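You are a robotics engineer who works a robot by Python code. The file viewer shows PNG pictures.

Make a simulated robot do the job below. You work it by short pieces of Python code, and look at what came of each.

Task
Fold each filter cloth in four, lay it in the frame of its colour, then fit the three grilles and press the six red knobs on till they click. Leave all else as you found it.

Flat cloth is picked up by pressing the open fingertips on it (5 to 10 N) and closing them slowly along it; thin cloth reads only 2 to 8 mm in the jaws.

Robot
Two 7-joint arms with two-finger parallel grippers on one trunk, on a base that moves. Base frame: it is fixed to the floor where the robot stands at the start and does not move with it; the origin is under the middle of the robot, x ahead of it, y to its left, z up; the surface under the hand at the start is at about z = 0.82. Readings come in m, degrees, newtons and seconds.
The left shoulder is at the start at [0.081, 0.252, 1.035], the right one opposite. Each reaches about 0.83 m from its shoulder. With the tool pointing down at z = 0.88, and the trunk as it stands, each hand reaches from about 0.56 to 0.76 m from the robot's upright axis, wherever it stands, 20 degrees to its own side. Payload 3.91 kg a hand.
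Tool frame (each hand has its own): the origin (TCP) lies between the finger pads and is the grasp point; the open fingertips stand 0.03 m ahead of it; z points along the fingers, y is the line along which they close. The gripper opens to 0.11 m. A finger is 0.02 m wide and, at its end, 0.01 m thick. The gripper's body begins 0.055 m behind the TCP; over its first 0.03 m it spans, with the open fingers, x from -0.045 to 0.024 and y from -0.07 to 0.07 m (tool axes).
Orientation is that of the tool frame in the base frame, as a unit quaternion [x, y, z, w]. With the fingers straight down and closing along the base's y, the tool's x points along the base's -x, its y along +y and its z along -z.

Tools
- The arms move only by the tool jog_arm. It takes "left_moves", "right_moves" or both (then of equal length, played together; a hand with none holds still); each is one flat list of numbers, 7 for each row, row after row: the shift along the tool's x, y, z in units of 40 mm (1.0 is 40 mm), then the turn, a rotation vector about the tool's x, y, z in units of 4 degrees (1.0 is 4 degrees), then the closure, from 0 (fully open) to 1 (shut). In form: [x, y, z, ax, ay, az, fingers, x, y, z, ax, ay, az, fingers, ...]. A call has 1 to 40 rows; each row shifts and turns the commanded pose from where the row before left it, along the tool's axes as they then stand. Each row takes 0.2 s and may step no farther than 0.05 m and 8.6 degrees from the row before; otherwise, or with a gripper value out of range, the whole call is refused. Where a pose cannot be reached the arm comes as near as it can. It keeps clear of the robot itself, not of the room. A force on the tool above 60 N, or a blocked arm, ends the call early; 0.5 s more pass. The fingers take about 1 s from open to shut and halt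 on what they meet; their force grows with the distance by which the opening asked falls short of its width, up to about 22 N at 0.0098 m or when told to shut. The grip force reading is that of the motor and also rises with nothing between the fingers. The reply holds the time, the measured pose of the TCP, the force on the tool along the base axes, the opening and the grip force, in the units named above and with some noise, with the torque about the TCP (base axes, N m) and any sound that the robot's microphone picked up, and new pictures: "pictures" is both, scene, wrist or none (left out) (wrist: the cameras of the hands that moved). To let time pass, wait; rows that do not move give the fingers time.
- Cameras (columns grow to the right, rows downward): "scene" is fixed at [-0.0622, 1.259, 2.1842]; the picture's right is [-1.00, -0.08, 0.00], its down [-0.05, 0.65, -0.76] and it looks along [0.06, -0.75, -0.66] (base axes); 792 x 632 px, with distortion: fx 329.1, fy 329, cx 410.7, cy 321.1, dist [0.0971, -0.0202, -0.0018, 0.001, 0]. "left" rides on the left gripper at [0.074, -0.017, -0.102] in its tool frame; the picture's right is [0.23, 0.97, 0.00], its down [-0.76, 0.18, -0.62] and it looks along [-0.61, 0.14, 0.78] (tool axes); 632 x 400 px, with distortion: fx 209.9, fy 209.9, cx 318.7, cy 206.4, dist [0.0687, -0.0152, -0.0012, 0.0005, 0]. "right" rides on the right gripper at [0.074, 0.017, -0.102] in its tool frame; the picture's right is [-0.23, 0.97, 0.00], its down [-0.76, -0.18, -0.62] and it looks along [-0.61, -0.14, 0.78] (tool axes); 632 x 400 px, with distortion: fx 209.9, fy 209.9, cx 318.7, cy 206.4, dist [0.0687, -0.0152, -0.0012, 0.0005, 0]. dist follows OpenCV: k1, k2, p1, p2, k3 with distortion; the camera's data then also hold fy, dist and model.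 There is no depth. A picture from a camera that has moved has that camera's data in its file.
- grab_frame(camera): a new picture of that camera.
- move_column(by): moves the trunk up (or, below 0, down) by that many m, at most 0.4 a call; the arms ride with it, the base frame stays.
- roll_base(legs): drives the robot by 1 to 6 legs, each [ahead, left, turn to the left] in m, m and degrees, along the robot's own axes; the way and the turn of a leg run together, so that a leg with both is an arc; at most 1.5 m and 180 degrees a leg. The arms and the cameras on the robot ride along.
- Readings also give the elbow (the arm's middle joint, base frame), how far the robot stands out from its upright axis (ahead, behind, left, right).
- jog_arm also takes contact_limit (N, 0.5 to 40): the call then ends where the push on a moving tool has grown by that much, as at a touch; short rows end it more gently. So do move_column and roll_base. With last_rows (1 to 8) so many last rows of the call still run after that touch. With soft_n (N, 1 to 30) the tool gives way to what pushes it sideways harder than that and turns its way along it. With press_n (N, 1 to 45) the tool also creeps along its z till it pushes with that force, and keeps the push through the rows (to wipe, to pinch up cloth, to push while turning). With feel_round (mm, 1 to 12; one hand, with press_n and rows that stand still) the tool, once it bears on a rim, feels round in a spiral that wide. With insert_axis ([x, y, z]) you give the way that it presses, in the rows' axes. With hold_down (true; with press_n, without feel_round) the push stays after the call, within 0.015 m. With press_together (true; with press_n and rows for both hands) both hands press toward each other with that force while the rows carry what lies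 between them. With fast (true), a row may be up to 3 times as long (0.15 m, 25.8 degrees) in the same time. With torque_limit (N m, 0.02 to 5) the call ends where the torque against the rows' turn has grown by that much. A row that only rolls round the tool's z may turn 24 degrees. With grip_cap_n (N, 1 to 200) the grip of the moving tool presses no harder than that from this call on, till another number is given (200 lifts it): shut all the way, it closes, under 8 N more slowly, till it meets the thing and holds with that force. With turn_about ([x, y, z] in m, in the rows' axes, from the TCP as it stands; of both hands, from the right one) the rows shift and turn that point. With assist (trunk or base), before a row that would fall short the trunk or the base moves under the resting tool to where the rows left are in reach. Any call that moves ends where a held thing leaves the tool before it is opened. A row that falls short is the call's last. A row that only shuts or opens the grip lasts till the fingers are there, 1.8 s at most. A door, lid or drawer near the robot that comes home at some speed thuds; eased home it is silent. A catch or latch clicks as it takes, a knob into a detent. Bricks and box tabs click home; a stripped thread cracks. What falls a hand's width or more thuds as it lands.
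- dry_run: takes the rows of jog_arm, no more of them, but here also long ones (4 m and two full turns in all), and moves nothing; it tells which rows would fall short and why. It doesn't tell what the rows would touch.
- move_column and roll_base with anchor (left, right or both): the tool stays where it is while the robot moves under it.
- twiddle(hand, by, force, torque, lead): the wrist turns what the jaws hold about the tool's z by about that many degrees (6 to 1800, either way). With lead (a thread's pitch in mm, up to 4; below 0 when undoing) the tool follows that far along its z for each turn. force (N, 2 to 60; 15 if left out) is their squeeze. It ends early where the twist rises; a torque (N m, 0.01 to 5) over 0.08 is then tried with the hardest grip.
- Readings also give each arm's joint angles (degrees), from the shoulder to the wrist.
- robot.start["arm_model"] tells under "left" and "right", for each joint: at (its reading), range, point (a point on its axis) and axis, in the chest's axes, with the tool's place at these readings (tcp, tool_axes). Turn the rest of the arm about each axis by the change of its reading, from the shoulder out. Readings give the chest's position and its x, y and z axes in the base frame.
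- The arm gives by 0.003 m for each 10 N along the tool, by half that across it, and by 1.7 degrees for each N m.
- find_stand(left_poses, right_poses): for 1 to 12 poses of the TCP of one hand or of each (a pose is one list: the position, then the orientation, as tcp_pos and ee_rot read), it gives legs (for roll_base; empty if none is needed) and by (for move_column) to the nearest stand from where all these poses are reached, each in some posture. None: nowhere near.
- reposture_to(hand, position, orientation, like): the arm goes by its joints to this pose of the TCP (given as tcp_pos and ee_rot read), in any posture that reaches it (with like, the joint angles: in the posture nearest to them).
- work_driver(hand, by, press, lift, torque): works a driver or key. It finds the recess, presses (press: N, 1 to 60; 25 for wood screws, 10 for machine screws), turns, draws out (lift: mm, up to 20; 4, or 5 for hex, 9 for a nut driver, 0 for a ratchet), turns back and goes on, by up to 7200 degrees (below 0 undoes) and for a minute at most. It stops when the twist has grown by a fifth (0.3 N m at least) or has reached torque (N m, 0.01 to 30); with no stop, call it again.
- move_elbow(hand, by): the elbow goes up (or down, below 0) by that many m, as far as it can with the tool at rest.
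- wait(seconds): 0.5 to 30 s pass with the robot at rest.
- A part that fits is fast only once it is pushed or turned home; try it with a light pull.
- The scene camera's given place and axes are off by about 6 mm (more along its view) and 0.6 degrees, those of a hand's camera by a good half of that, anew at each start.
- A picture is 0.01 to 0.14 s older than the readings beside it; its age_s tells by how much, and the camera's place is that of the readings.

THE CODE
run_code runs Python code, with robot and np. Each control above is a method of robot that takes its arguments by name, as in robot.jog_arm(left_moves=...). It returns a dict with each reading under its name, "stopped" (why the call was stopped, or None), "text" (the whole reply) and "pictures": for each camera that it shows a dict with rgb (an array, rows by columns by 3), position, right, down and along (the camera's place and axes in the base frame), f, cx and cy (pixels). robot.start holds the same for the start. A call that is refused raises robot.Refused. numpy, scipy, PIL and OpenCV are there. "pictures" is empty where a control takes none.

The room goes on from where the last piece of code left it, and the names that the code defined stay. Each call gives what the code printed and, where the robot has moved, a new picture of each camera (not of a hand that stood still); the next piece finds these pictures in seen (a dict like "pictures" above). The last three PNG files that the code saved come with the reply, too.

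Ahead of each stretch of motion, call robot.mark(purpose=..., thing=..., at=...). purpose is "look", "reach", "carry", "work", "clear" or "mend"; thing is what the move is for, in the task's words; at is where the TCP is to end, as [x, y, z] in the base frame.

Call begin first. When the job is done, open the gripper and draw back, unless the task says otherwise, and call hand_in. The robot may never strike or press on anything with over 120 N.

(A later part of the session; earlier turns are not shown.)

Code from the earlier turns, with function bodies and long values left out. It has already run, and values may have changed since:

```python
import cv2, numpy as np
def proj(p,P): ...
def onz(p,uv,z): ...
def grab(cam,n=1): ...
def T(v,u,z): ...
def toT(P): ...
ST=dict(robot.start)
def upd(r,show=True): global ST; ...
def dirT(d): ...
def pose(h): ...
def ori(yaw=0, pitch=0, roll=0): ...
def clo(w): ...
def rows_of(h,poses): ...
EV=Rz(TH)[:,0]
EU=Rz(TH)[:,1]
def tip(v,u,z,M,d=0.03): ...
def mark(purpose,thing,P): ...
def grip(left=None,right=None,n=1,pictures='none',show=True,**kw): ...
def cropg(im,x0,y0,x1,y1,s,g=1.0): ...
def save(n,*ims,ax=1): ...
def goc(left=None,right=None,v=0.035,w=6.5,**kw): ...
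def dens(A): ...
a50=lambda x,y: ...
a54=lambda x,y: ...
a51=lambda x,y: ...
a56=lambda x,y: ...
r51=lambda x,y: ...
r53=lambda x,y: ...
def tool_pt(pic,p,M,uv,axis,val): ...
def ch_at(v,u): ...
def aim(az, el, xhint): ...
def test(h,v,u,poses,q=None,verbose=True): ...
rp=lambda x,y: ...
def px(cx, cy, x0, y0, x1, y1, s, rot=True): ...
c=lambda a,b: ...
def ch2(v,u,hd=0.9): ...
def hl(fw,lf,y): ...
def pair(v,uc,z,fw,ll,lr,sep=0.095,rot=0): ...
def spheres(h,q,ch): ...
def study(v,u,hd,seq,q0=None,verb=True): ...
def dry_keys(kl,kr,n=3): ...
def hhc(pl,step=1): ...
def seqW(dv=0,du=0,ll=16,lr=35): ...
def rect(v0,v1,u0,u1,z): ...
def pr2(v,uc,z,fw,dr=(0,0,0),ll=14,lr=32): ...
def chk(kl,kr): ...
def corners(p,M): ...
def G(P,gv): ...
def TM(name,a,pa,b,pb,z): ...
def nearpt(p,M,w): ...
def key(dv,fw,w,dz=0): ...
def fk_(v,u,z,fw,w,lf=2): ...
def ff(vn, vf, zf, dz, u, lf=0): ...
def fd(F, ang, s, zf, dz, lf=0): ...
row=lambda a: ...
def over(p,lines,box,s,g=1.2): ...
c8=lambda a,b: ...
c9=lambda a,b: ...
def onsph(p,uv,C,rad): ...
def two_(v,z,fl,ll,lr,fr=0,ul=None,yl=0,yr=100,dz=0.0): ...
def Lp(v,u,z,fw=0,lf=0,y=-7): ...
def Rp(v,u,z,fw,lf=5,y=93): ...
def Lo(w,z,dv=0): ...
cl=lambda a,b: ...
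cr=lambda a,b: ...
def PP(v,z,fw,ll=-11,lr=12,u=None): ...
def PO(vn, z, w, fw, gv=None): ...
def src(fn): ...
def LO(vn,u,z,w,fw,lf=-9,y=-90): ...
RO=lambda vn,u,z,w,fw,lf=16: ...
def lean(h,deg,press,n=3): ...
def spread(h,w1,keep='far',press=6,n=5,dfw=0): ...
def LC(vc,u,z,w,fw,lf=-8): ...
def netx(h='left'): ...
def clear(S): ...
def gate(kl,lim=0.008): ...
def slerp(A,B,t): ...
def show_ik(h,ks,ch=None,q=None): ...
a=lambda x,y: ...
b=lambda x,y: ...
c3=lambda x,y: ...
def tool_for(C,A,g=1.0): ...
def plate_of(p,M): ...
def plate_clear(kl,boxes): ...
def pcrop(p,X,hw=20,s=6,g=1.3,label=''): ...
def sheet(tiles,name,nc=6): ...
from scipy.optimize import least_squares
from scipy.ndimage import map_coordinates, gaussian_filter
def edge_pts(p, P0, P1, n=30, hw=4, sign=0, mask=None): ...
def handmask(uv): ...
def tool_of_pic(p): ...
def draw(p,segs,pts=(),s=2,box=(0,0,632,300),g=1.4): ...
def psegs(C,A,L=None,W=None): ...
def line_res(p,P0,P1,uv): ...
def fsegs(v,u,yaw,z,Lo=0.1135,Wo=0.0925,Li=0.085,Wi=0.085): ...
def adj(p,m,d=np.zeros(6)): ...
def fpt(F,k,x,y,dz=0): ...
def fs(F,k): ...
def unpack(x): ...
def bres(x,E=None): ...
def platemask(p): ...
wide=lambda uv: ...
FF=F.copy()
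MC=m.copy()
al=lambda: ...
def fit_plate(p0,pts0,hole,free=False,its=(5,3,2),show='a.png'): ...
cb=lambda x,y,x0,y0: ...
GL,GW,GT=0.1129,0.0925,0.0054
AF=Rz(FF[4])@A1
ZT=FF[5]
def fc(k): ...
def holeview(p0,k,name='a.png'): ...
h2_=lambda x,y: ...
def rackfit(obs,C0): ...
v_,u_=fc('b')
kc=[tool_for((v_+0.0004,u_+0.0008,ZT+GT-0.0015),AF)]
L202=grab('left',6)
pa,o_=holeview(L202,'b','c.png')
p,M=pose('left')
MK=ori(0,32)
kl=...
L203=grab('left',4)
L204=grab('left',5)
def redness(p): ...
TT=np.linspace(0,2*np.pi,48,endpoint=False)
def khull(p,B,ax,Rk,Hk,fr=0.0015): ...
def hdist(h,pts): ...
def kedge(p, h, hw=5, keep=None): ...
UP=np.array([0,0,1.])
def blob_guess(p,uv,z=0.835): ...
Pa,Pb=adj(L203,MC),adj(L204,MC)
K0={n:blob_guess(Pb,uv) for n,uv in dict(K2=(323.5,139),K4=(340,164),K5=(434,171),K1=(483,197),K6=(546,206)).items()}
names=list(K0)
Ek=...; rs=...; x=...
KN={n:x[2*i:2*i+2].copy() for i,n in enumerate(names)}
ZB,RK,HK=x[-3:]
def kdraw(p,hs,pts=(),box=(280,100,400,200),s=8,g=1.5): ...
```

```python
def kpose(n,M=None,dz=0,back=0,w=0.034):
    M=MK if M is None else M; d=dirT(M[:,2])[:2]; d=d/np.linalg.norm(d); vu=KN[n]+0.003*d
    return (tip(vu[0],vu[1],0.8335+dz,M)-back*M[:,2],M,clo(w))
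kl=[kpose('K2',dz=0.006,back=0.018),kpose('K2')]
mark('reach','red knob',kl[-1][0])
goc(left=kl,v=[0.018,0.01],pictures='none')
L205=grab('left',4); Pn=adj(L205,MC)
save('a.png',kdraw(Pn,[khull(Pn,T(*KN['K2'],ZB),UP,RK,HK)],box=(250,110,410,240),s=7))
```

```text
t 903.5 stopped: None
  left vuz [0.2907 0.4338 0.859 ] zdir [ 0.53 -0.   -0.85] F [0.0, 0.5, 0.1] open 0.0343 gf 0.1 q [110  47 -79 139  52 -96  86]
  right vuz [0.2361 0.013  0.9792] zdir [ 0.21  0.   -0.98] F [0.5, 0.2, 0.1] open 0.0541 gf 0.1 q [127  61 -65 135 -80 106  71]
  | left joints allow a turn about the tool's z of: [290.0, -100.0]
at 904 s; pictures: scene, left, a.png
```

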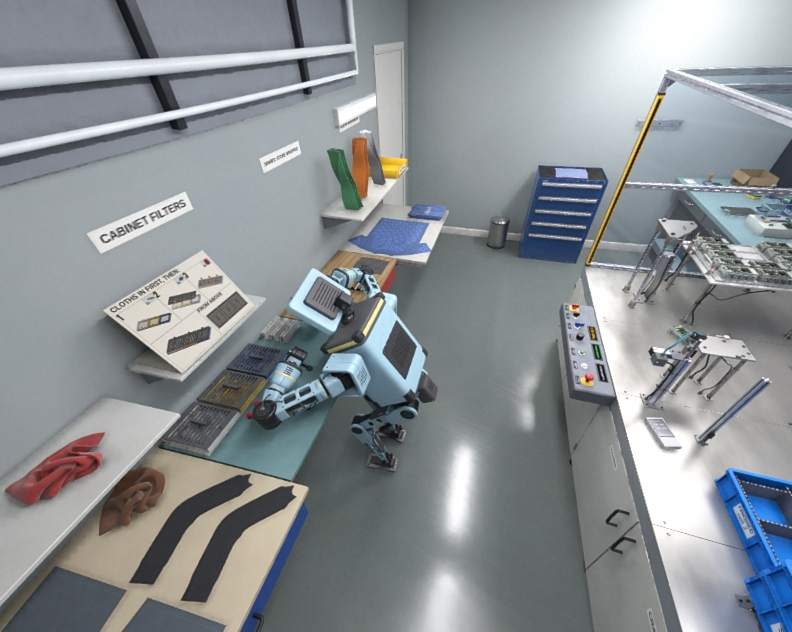

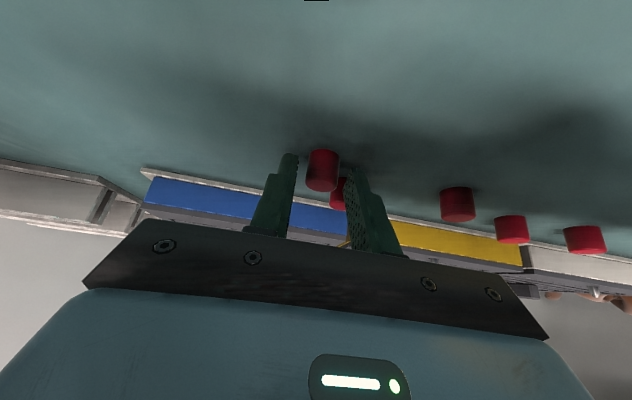

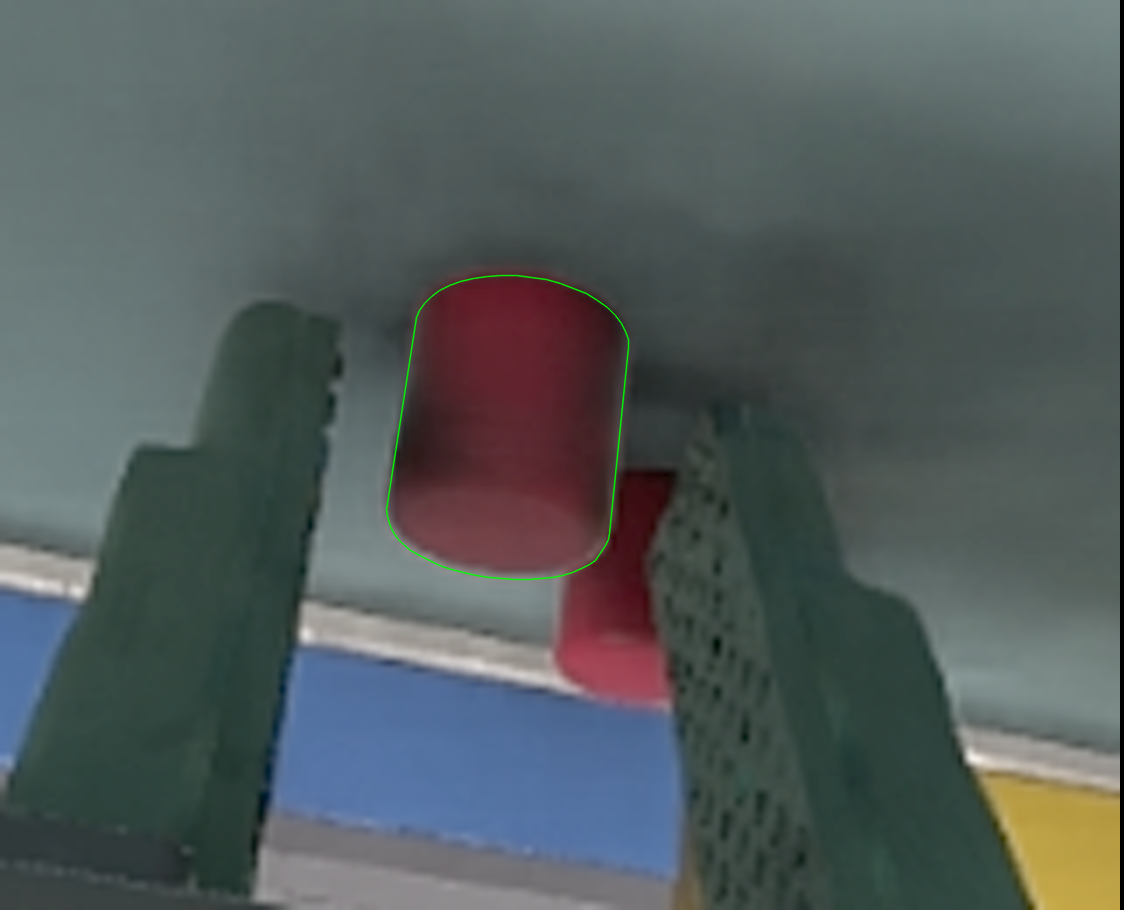

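```python
def take(n):
    global KH
    grip(left=1.0,n=2)
    p,M=pose('left'); B=M.T@(T(*KN[n],ZB)-p); B[1]=-0.0002; KH=[B,M.T@UP]; print('knob in hand',KH[0].round(4),KH[1].round(3))
def ktool(B,M=None,g=1.0):
    M=MK if M is None else M; return (np.array(B)-M@KH[0],M,g)
def pinP(k): return fpt(FF,k[0],FF[11]*(1 if k[1]=='f' else -1),0,FF[10])
take('K2'); p,M=pose('left'); Pp_=pinP('bf'); vp,up,zp=toT(Pp_)
kl=[(p+[0,0,0.03],MK,1.0),ktool(T(0.37,0.415,0.905)),ktool(T(0.53,0.385,0.905)),ktool(T(vp-0.002,up,zp+0.016)),ktool(T(vp,up,zp+0.008))]
gate(kl); show_ik('left',kl[-1:])
mark('carry','red knob',kl[-1][0])
goc(left=kl,v=[0.018,0.035,0.04,0.025,0.008],pictures='none')
L206=grab('left',6); Pn=adj(L206,MC)
def kview(p0,k,name='a.png',box=(280,120,380,220),s=9):
    p=adj(p0,MC); pt,Mt=tool_of_pic(p0); B=pt+Mt@KH[0]; ax=Mt@KH[1]; Pq=pinP(k)
    im=kdraw(p,[khull(p,B,ax,RK,HK)],box=box,s=s,g=1.7); o=np.array(box[:2])
    for dz,r_ in((0,0.002),(-0.005,0.0038),(-0.0125,0.005)):
        q_=proj(p,Pq+[0,0,dz]+r_*(np.cos(TT)[:,None]*EV+np.sin(TT)[:,None]*EU)); cv2.polylines(im,[((q_-o+0.5)*s-0.5).astype(np.int32)],True,(255,255,0),1,cv2.LINE_AA)
    save(name,cropg(p['rgb'],*box,s,1.7),im); print('knob base',toT(B).round(4),'pin',toT(Pq).round(4),'axis',dirT(ax).round(3)); return p
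kview(L206,'bf');
```

```text
t 904.7 stopped: None
  left vuz [0.2907 0.4337 0.8589] zdir [ 0.53 -0.   -0.85] F [0.1, 0.3, 0.1] open 0.0207 gf 21.3 q [110  47 -79 139  52 -96  86]
  right vuz [0.236  0.0129 0.9792] zdir [ 0.21  0.   -0.98] F [0.4, 0.1, 0.1] open 0.0541 gf 0.1 q [127  61 -65 135 -80 106  71]
  | left joints allow a turn about the tool's z of: [290.0, -100.0]
knob in hand [ 0.0085 -0.0002  0.0362] [-0.533 -0.001 -0.846]
clear (0.032, 'wall:9') 0.283
[122  15 -76  63  59 -78  46] 0.0001 el [0.25 0.58 1.03] wr [0.48 0.38 1.08] (0.032, 'wall:9')
t 908.0 stopped: None
  left vuz [0.58   0.3814 0.9172] zdir [ 0.53 -0.   -0.85] F [0.2, 0.1, -0.1] open 0.0207 gf 21.5 q [121  15 -76  62  59 -78  45]
  right vuz [0.2361 0.0129 0.9792] zdir [ 0.21  0.   -0.98] F [0.5, 0.2, 0.1] open 0.0541 gf 0.0 q [127  61 -65 135 -80 106  71]
  | left joints allow a turn about the tool's z of: [220.0, -160.0]
knob base [0.5918 0.3813 0.8819] pin [0.5923 0.3823 0.8747] axis [ 0.007 -0.005  1.   ]
at 908 s; pictures: scene, left, a.png
```

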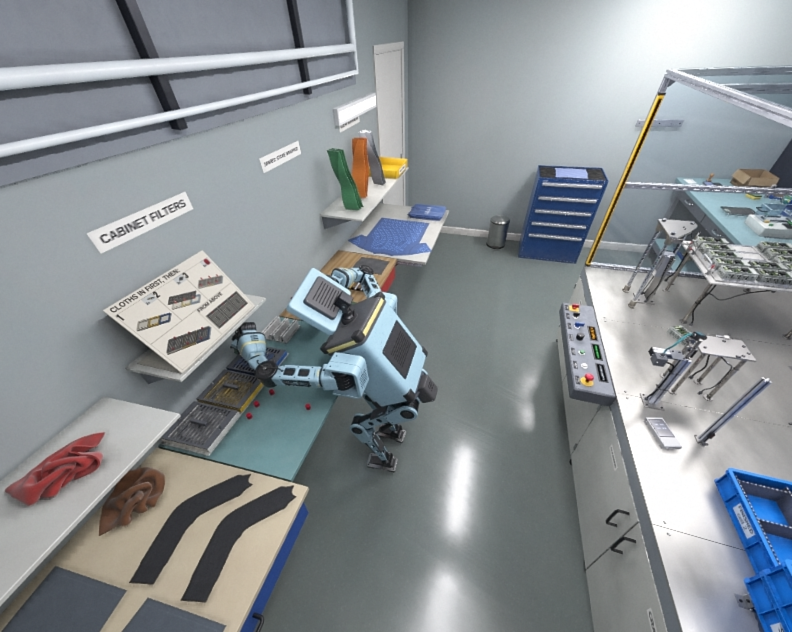

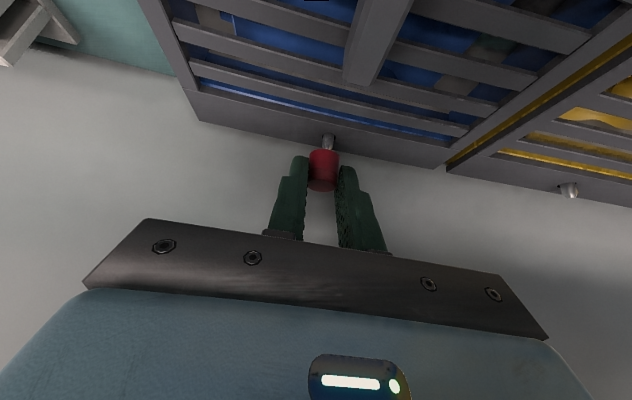

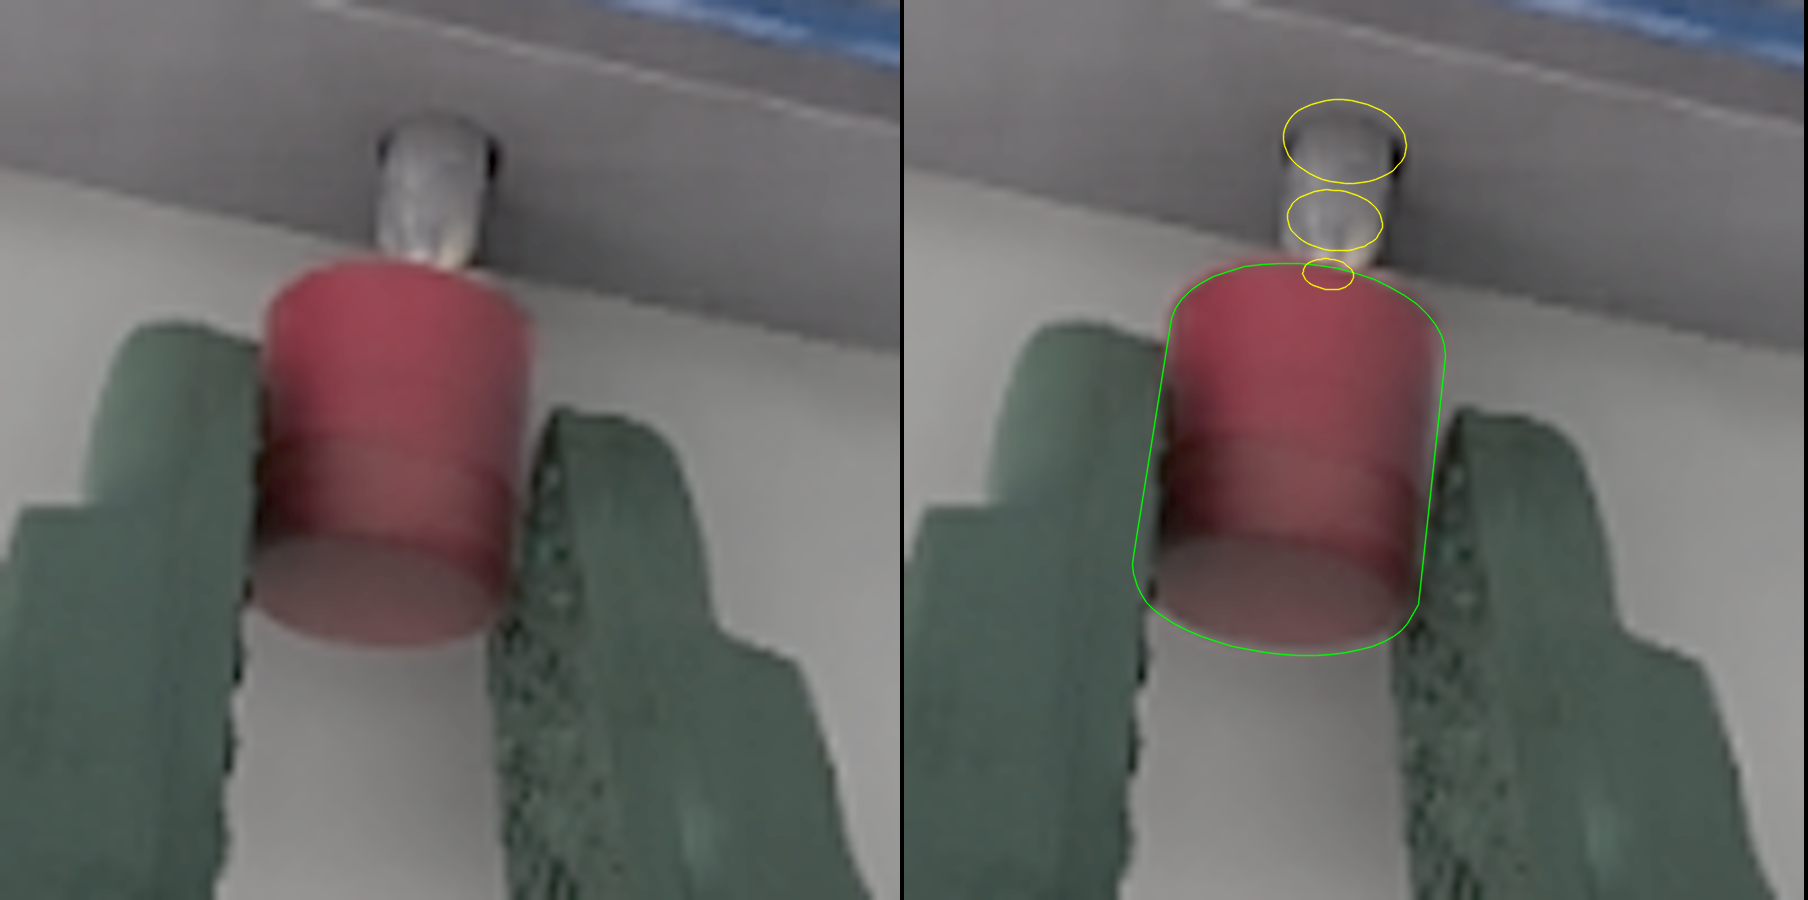

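```python
mark('work','red knob',ktool(T(vp,up,0.8645))[0])
goc(left=[ktool(T(vp+0.0003,up+0.0003,zp+0.004)),ktool(T(vp+0.0003,up+0.0003,0.864))],v=0.004,contact_limit=5,pictures='none')
L207=grab('left',6); kview(L207,'bf');
```

```text
t 909.7 stopped: None
  left vuz [0.5804 0.3828 0.9003] zdir [ 0.53  0.   -0.85] F [0.4, -0.5, 1.6] open 0.0207 gf 20.8 q [119  15 -76  63  58 -77  46]
  right vuz [0.2359 0.0129 0.9793] zdir [ 0.21  0.   -0.98] F [0.6, 0.0, -0.1] open 0.0541 gf 0.1 q [127  61 -65 135 -80 106  71]
  | left joints allow a turn about the tool's z of: [220.0, -160.0]
knob base [0.5922 0.3828 0.865 ] pin [0.5923 0.3823 0.8747] axis [ 0.006 -0.004  1.   ]
at 910 s; pictures: scene, left, a.png
```

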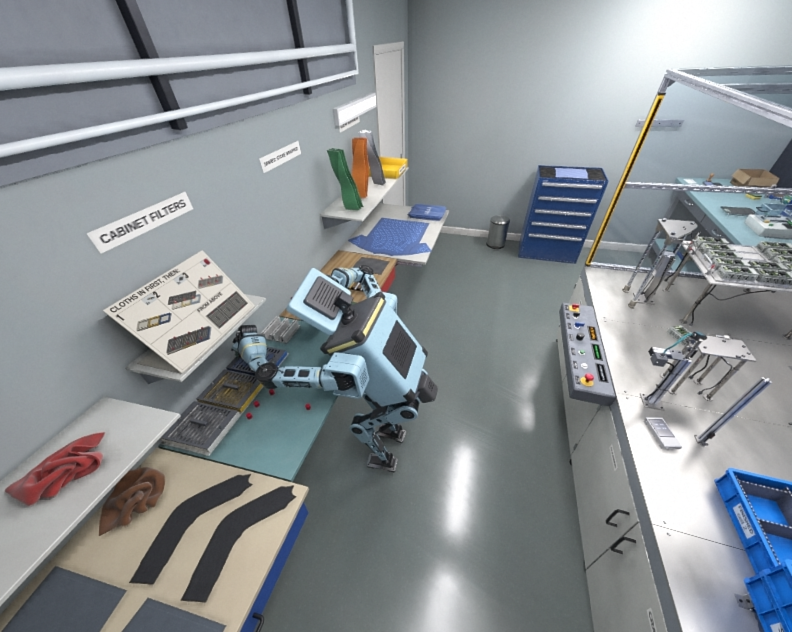

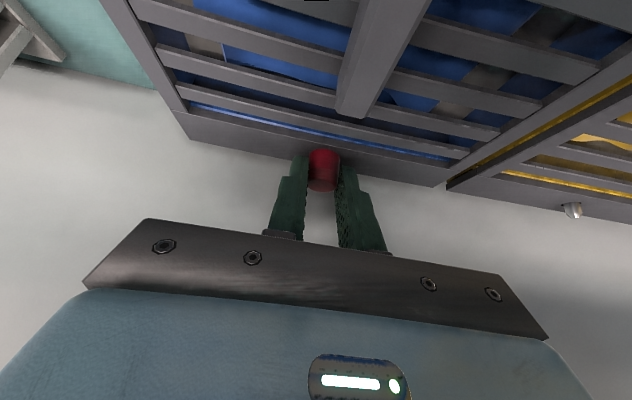

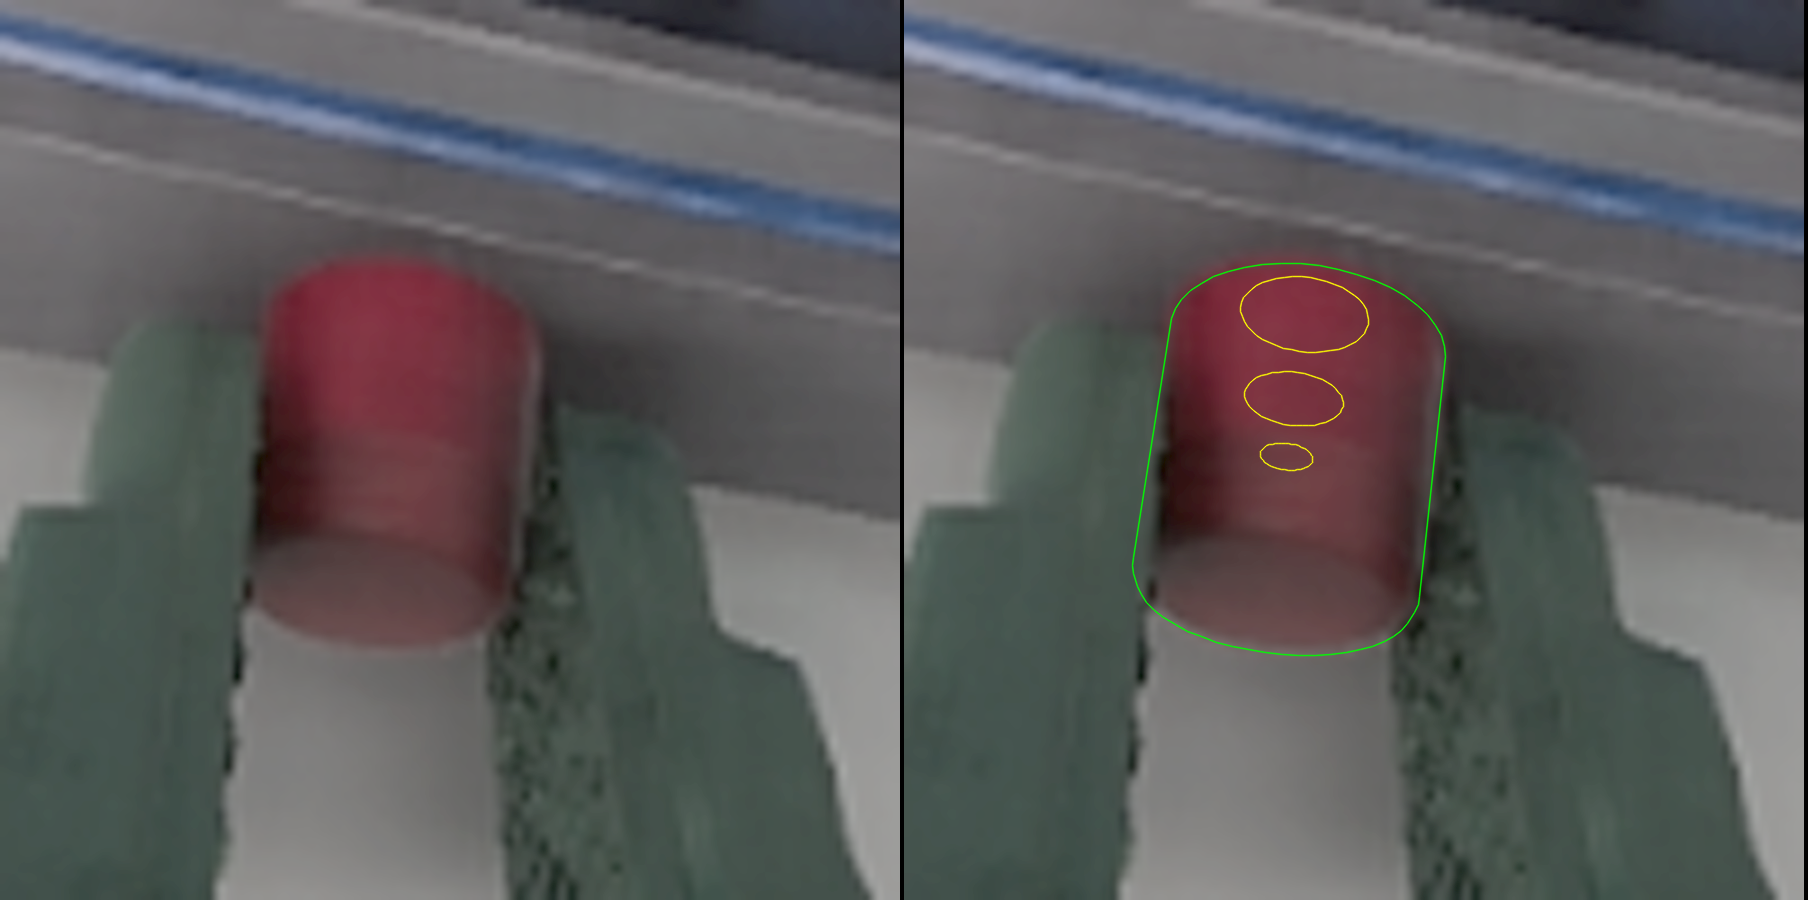

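```python
def press_knob(F,n=6,**kw):
    p,M=pose('left'); ax=M.T@(-UP)
    r=robot.jog_arm(left_moves=[0,0,0,0,0,0,1.0]*n,press_n=F,insert_axis=[float(x) for x in ax],pictures='none',**kw); upd(r)
    p,M=pose('left'); print('knob base',toT(p+M@KH[0]).round(4)); return r
r=press_knob(15); print(r['text'][-600:])
L208=grab('left',6); kview(L208,'bf');
```

```text
t 911.1 stopped: None
  left vuz [0.5798 0.3824 0.8989] zdir [ 0.54 -0.   -0.84] F [-1.8, 0.9, 14.4] open 0.0207 gf 21.0 q [119  16 -76  63  57 -76  46]
  right vuz [0.2349 0.0128 0.9796] zdir [ 0.21  0.   -0.98] F [0.5, 0.3, 0.2] open 0.0541 gf 0.1 q [127  61 -65 135 -80 106  71]
  | left joints allow a turn about the tool's z of: [220.0, -160.0]
  | heard: snap
knob base [0.592  0.3822 0.8638]
, 0.013]
right_force: [0.5, 0.3, 0.2]
right_mean force: [0.56, 0.22, 0.23]
right_ft_torque: [-0.02, 0.11, -0.01]
right_opening: 0.0541
right_grasp_force: 0.1
right_joint angles: [127.1, 60.7, -64.8, 135.1, -80.4, 105.5, 70.9]
right_elbow: [0.3511, -0.4821, 1.058]
left joints allow a turn about the tool's z of: [220.0, -160.0]
trunk travel left (down, up): [-0.296, 0.219]
robot x, y, heading: [0.1781, 0.0892, -10.1]
stands out: [0.77, 0.32, 0.39, 0.6]
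chest position: [0.243, 0.0742, 1.0461]
chest axes: [[0.8186, -0.1459, -0.5555], [0.1755, 0.9845, 0.0001], [0.5469, -0.0976, 0.8315]]
heard: snap
knob base [0.5919 0.3826 0.864 ] pin [0.5923 0.3823 0.8747] axis [-0.005 -0.004  1.   ]
at 911 s; pictures: scene, a.png
```

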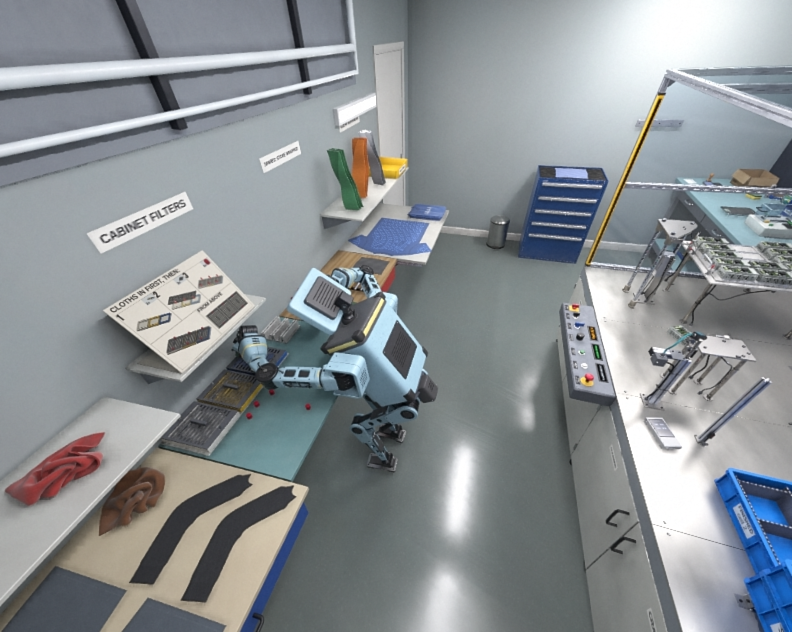

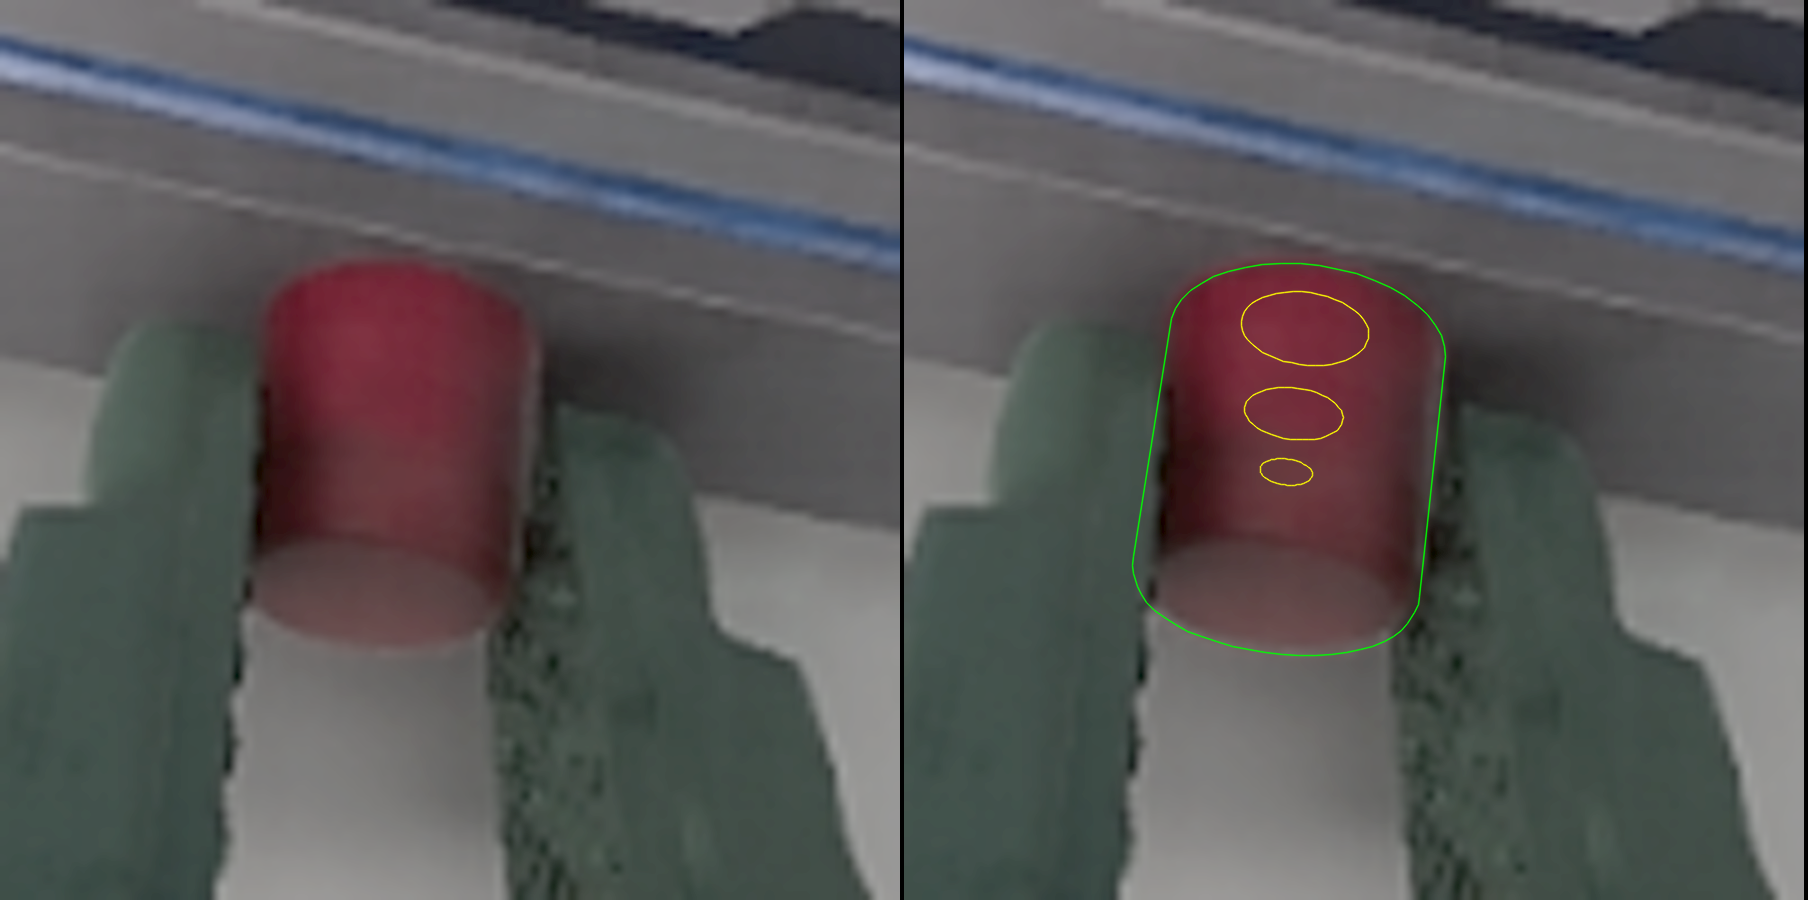

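```python
def pull_knob(F=3,n=5):
    p,M=pose('left'); ax=M.T@UP
    r=robot.jog_arm(left_moves=[0,0,0,0,0,0,1.0]*n,press_n=F,insert_axis=[float(x) for x in ax],pictures='none'); upd(r,False)
    p2,M=pose('left'); print('pull: F',ST['left_force'],'rise mm',round(1000*(p2-p)[2],1),'stopped',r['stopped'],[l for l in r['text'].split('\n') if 'heard' in l]); return (p2-p)[2],ST['left_force'][2]
mark('work','red knob',pose('left')[0])
pull_knob(); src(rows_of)
```

```text
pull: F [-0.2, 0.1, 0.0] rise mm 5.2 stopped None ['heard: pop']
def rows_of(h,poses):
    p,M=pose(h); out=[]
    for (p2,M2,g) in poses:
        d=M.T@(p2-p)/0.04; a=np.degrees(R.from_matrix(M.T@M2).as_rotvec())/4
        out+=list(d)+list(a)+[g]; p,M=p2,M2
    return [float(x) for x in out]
at 912 s; pictures: scene, left
```

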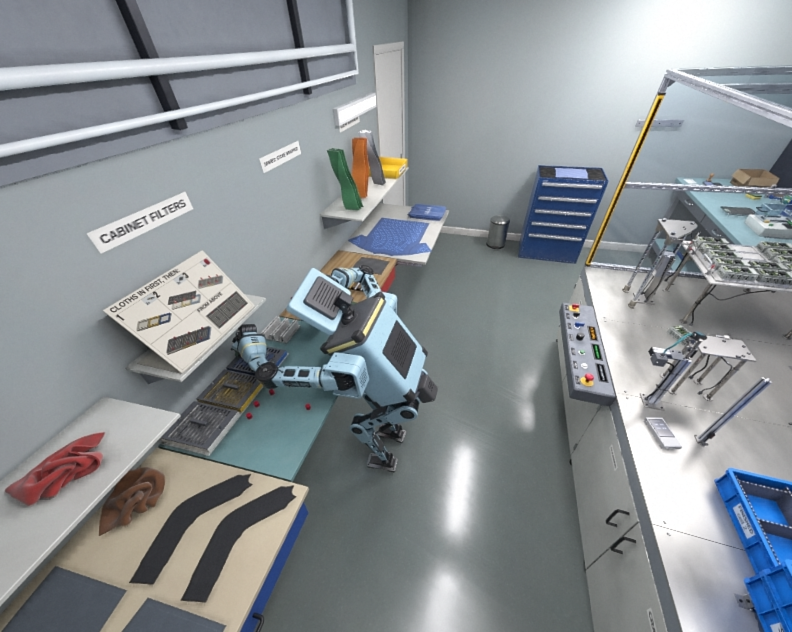

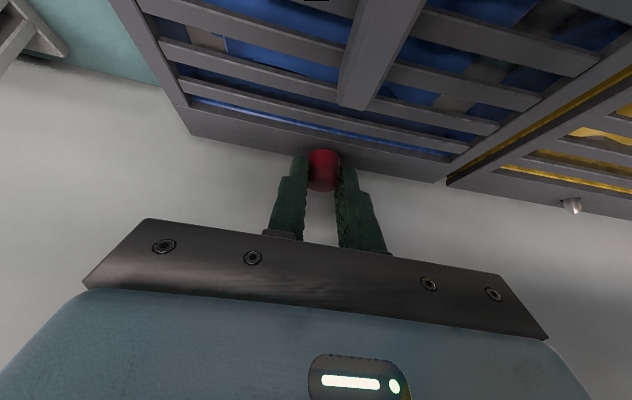

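```python
p,M=pose('left'); B=p+M@KH[0]; print(toT(B))
mark('mend','red knob',ktool(T(vp,up,0.864))[0])
goc(left=[ktool(T(vp,up+0.0003,0.880))],v=0.008,pictures='none',show=False)
goc(left=[ktool(T(vp+0.0002,up+0.0003,0.8645))],v=0.005,contact_limit=5,pictures='none')
r=press_knob(18,6)
```

```text
[0.5928 0.3823 0.8688]
t 914.7 stopped: None
  left vuz [0.5803 0.3825 0.9001] zdir [ 0.53  0.   -0.85] F [-0.2, 0.3, 0.7] open 0.0207 gf 21.4 q [119  15 -75  63  57 -77  46]
  right vuz [0.236  0.013  0.9793] zdir [ 0.21  0.   -0.98] F [0.6, 0.0, 0.1] open 0.0541 gf 0.0 q [127  61 -65 135 -80 106  71]
  | left joints allow a turn about the tool's z of: [220.0, -160.0]
t 916.0 stopped: None
  left vuz [0.5797 0.3827 0.8988] zdir [ 0.55 -0.   -0.84] F [0.7, 1.4, 17.8] open 0.0207 gf 20.9 q [118  16 -75  64  55 -76  47]
  right vuz [0.2347 0.0128 0.9796] zdir [ 0.21  0.   -0.98] F [0.7, 0.0, 0.3] open 0.0541 gf 0.0 q [127  61 -65 135 -80 106  71]
  | left joints allow a turn about the tool's z of: [220.0, -160.0]
  | heard: snap
knob base [0.5923 0.3824 0.8638]
at 916 s; pictures: scene, left
```

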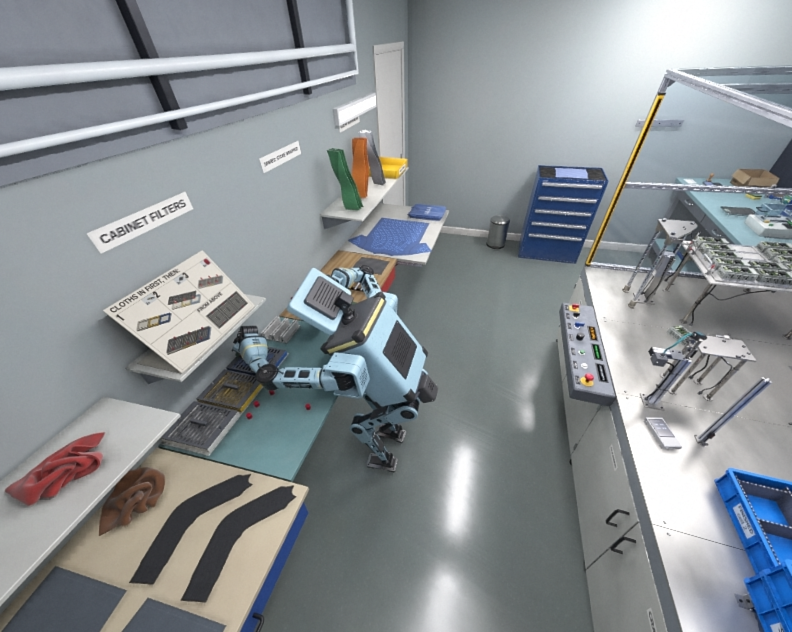

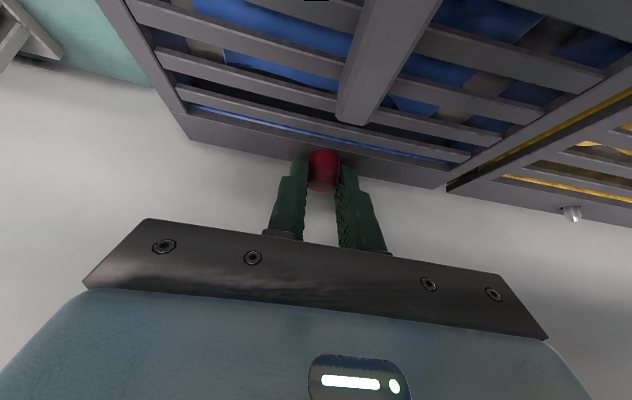

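```python
def step_up(d,n=1):
    p,M=pose('left'); s=M.T@UP*d/0.04/n
    r=robot.jog_arm(left_moves=[float(x) for x in list(s)+[0,0,0,1.0]]*n,pictures='none'); upd(r,False)
    p,M=pose('left'); print('step',d,'F',ST['left_force'],'base z',round(toT(p+M@KH[0])[2],4),r['stopped'],[l for l in r['text'].split('\n') if 'heard' in l]); return ST['left_force'][2]
step_up(0.001)
```

```text
step 0.001 F [1.0, 1.1, 14.9] base z 0.8637 None []
at 917 s; pictures: scene
```

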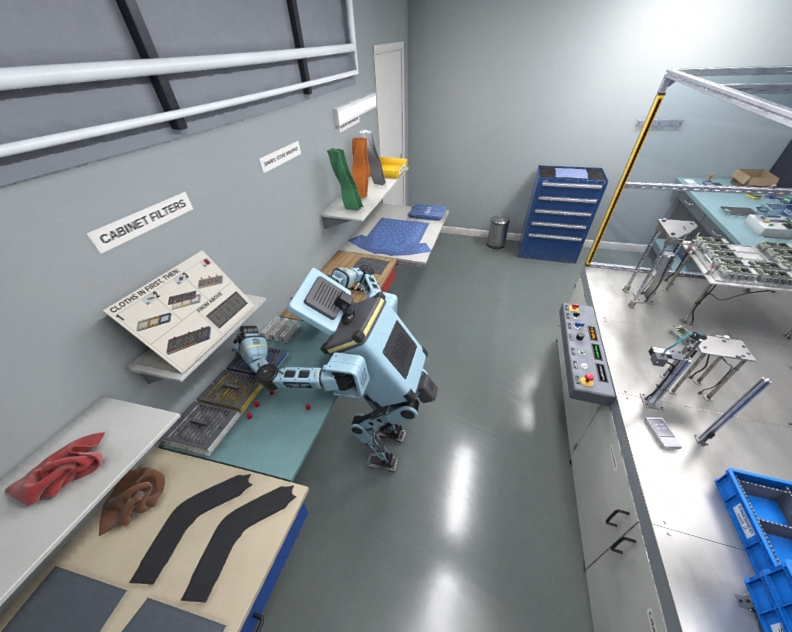

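```python
Fz=step_up(0.0043,2)
Fz=step_up(min(0.002,(Fz+2.5)/2900))
```

```text
step 0.0043 F [0.8, 0.5, 9.1] base z 0.8638 None []
step 0.002 F [0.1, -0.1, 6.4] base z 0.8637 None []
at 918 s; pictures: scene
```

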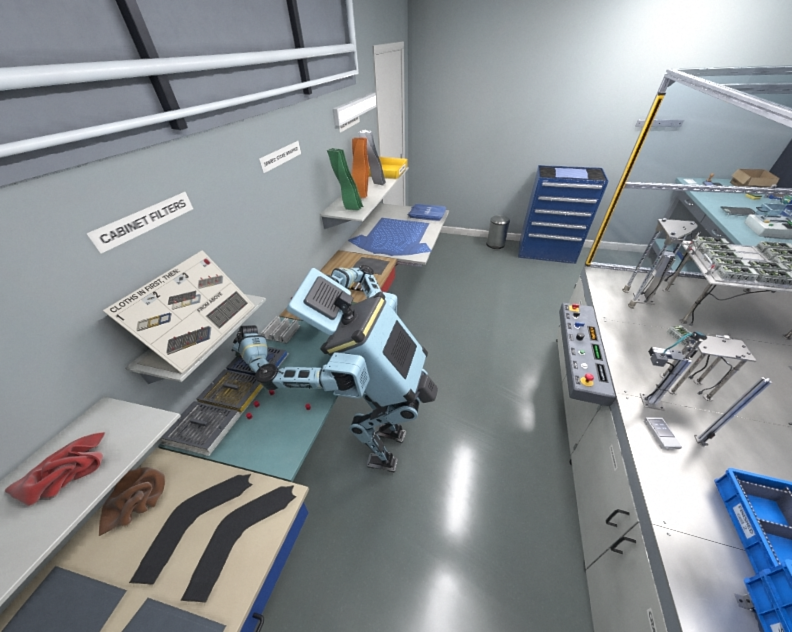

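```python
Fz=step_up(0.0042,2)
if Fz>-1.8: Fz=step_up(min(0.003,(Fz+2.3)/1500))
```

```text
step 0.0042 F [0.0, -0.2, 0.6] base z 0.8637 None []
step 0.0019333333333333333 F [-2.6, 0.2, -3.5] base z 0.8637 None []
at 919 s; pictures: scene
```

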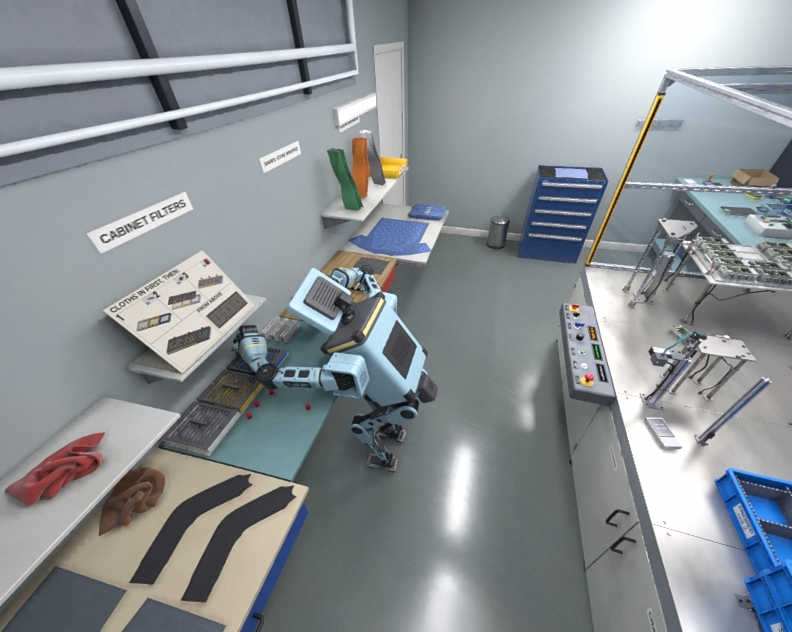

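```python
def leave_and_reach(n,via,Mk=None,pic=True):
    p,M=pose('left'); mark('clear','red knob',p-0.02*M[:,2]+[0,0,0.015])
    grip(left=clo(0.034),n=1,show=False)
    kl=[(p-0.015*M[:,2]+[0,0,0.018],M,clo(0.036))]+via+[kpose(n,Mk,dz=0.012,back=0.018,w=0.035)]
    gate(kl); mark('reach','red knob',kpose(n,Mk)[0])
    goc(left=kl,v=[0.018]+[0.04]*len(via)+[0.03],w=7.5,pictures='none')
def refit(n,p0,name='a.png'):
    p_=adj(p0,MC); x=KN[n].copy()
    for hw in(5,2):
        e=kedge(p_,khull(p_,T(*x,ZB),UP,RK,HK),hw); r=least_squares(lambda x:hdist(khull(p_,T(*x,ZB),UP,RK,HK),e),x,loss='cauchy',f_scale=0.4,x_scale=0.002,diff_step=1e-5); x=r.x
    print(n,KN[n].round(4),'->',x.round(4),len(e),round(float(np.median(abs(r.fun))),2))
    save(name,kdraw(p_,[khull(p_,T(*x,ZB),UP,RK,HK)],e,box=(230,90,430,240),s=5)); return x
leave_and_reach('K4',[(tip(0.45,0.42,0.915,MK),MK,clo(0.036)),(tip(0.335,0.452,0.895,MK),MK,clo(0.036))])
L209=grab('left',4); x=refit('K4',L209)
```

```text
clear (0.035, 'wall:10') 0.306
t 922.6 stopped: None
  left vuz [0.3112 0.4569 0.8867] zdir [ 0.53  0.   -0.85] F [0.1, -0.1, 0.3] open 0.0367 gf 0.0 q [110  50 -72 136  57 -96  78]
  right vuz [0.236  0.0129 0.9793] zdir [ 0.21  0.   -0.98] F [0.8, 0.2, -0.1] open 0.0541 gf 0.1 q [127  61 -65 135 -80 106  71]
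  | left joints allow a turn about the tool's z of: [260.0, -110.0]
K4 [0.3333 0.4577] -> [0.333  0.4578] 67 0.2
at 923 s; pictures: scene, left, a.png
```

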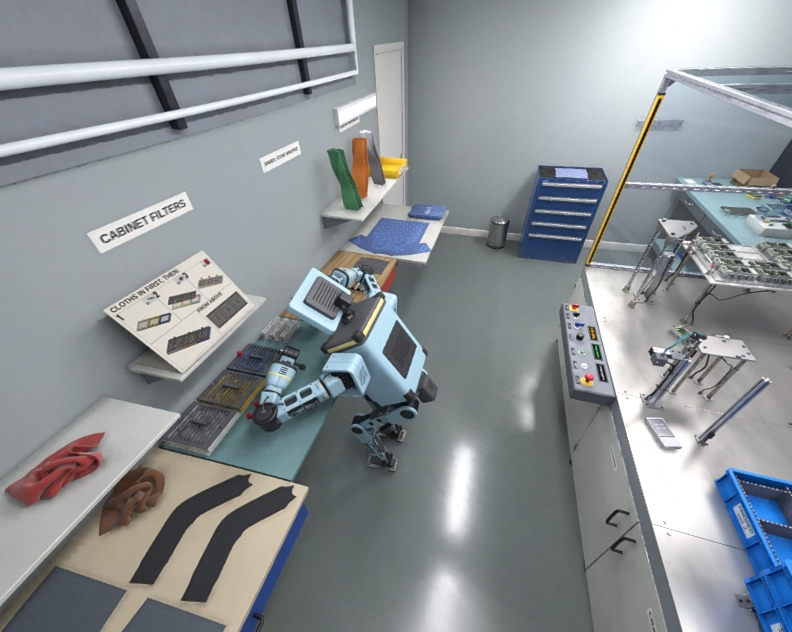

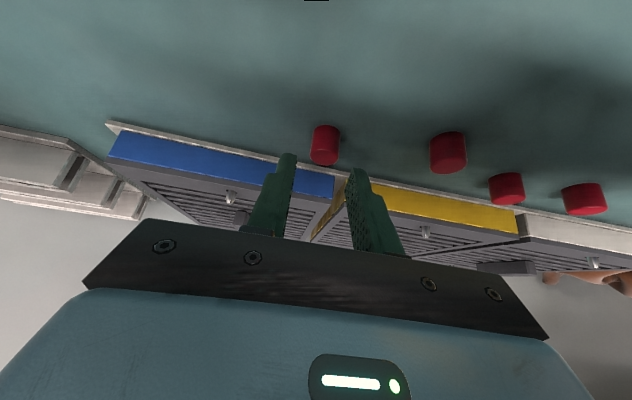

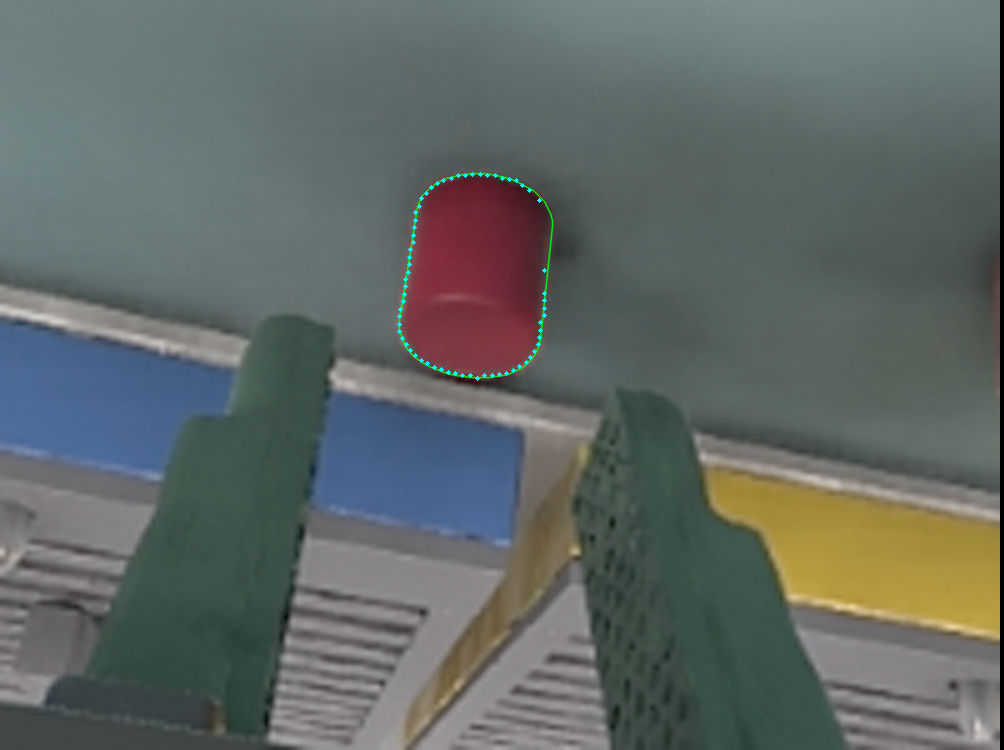

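```python
KN['K4']=x
goc(left=[kpose('K4',dz=0.003,back=0.006),kpose('K4')],v=0.012,pictures='none',show=False)
take('K4'); p,M=pose('left'); vp,up,zp=toT(pinP('bn'))
kl=[(p+[0,0,0.035],MK,1.0),ktool(T(0.35,0.435,0.888)),ktool(T(vp-0.004,up+0.005,zp+0.016)),ktool(T(vp,up+0.0006,zp+0.008))]
gate(kl); mark('carry','red knob',kl[-1][0])
goc(left=kl,v=[0.02,0.03,0.025,0.008],pictures='none')
L210=grab('left',6); kview(L210,'bn');
```

```text
t 924.7 stopped: None
  left vuz [0.3209 0.4581 0.8588] zdir [ 0.53 -0.   -0.85] F [0.2, 0.0, 0.3] open 0.0207 gf 21.4 q [107  50 -74 134  52 -93  77]
  right vuz [0.2361 0.013  0.9792] zdir [ 0.21  0.   -0.98] F [0.7, 0.1, -0.2] open 0.0541 gf 0.1 q [127  61 -65 135 -80 106  71]
  | left joints allow a turn about the tool's z of: [280.0, -110.0]
knob in hand [ 0.0084 -0.0002  0.0361] [-0.531  0.001 -0.847]
clear (0.079, 'bench:11') 0.259
t 926.8 stopped: None
  left vuz [0.381  0.3827 0.9176] zdir [ 0.53 -0.   -0.85] F [-0.6, 0.2, 0.1] open 0.0207 gf 21.9 q [115  33 -72 117  57 -98  76]
  right vuz [0.2361 0.013  0.9792] zdir [ 0.21  0.   -0.98] F [0.7, 0.3, -0.2] open 0.0541 gf 0.2 q [127  61 -65 135 -81 105  71]
  | left joints allow a turn about the tool's z of: [260.0, -110.0]
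knob base [0.3929 0.3828 0.8826] pin [0.3937 0.3822 0.8747] axis [0.002 0.    1.   ]
at 927 s; pictures: scene, left, a.png
```

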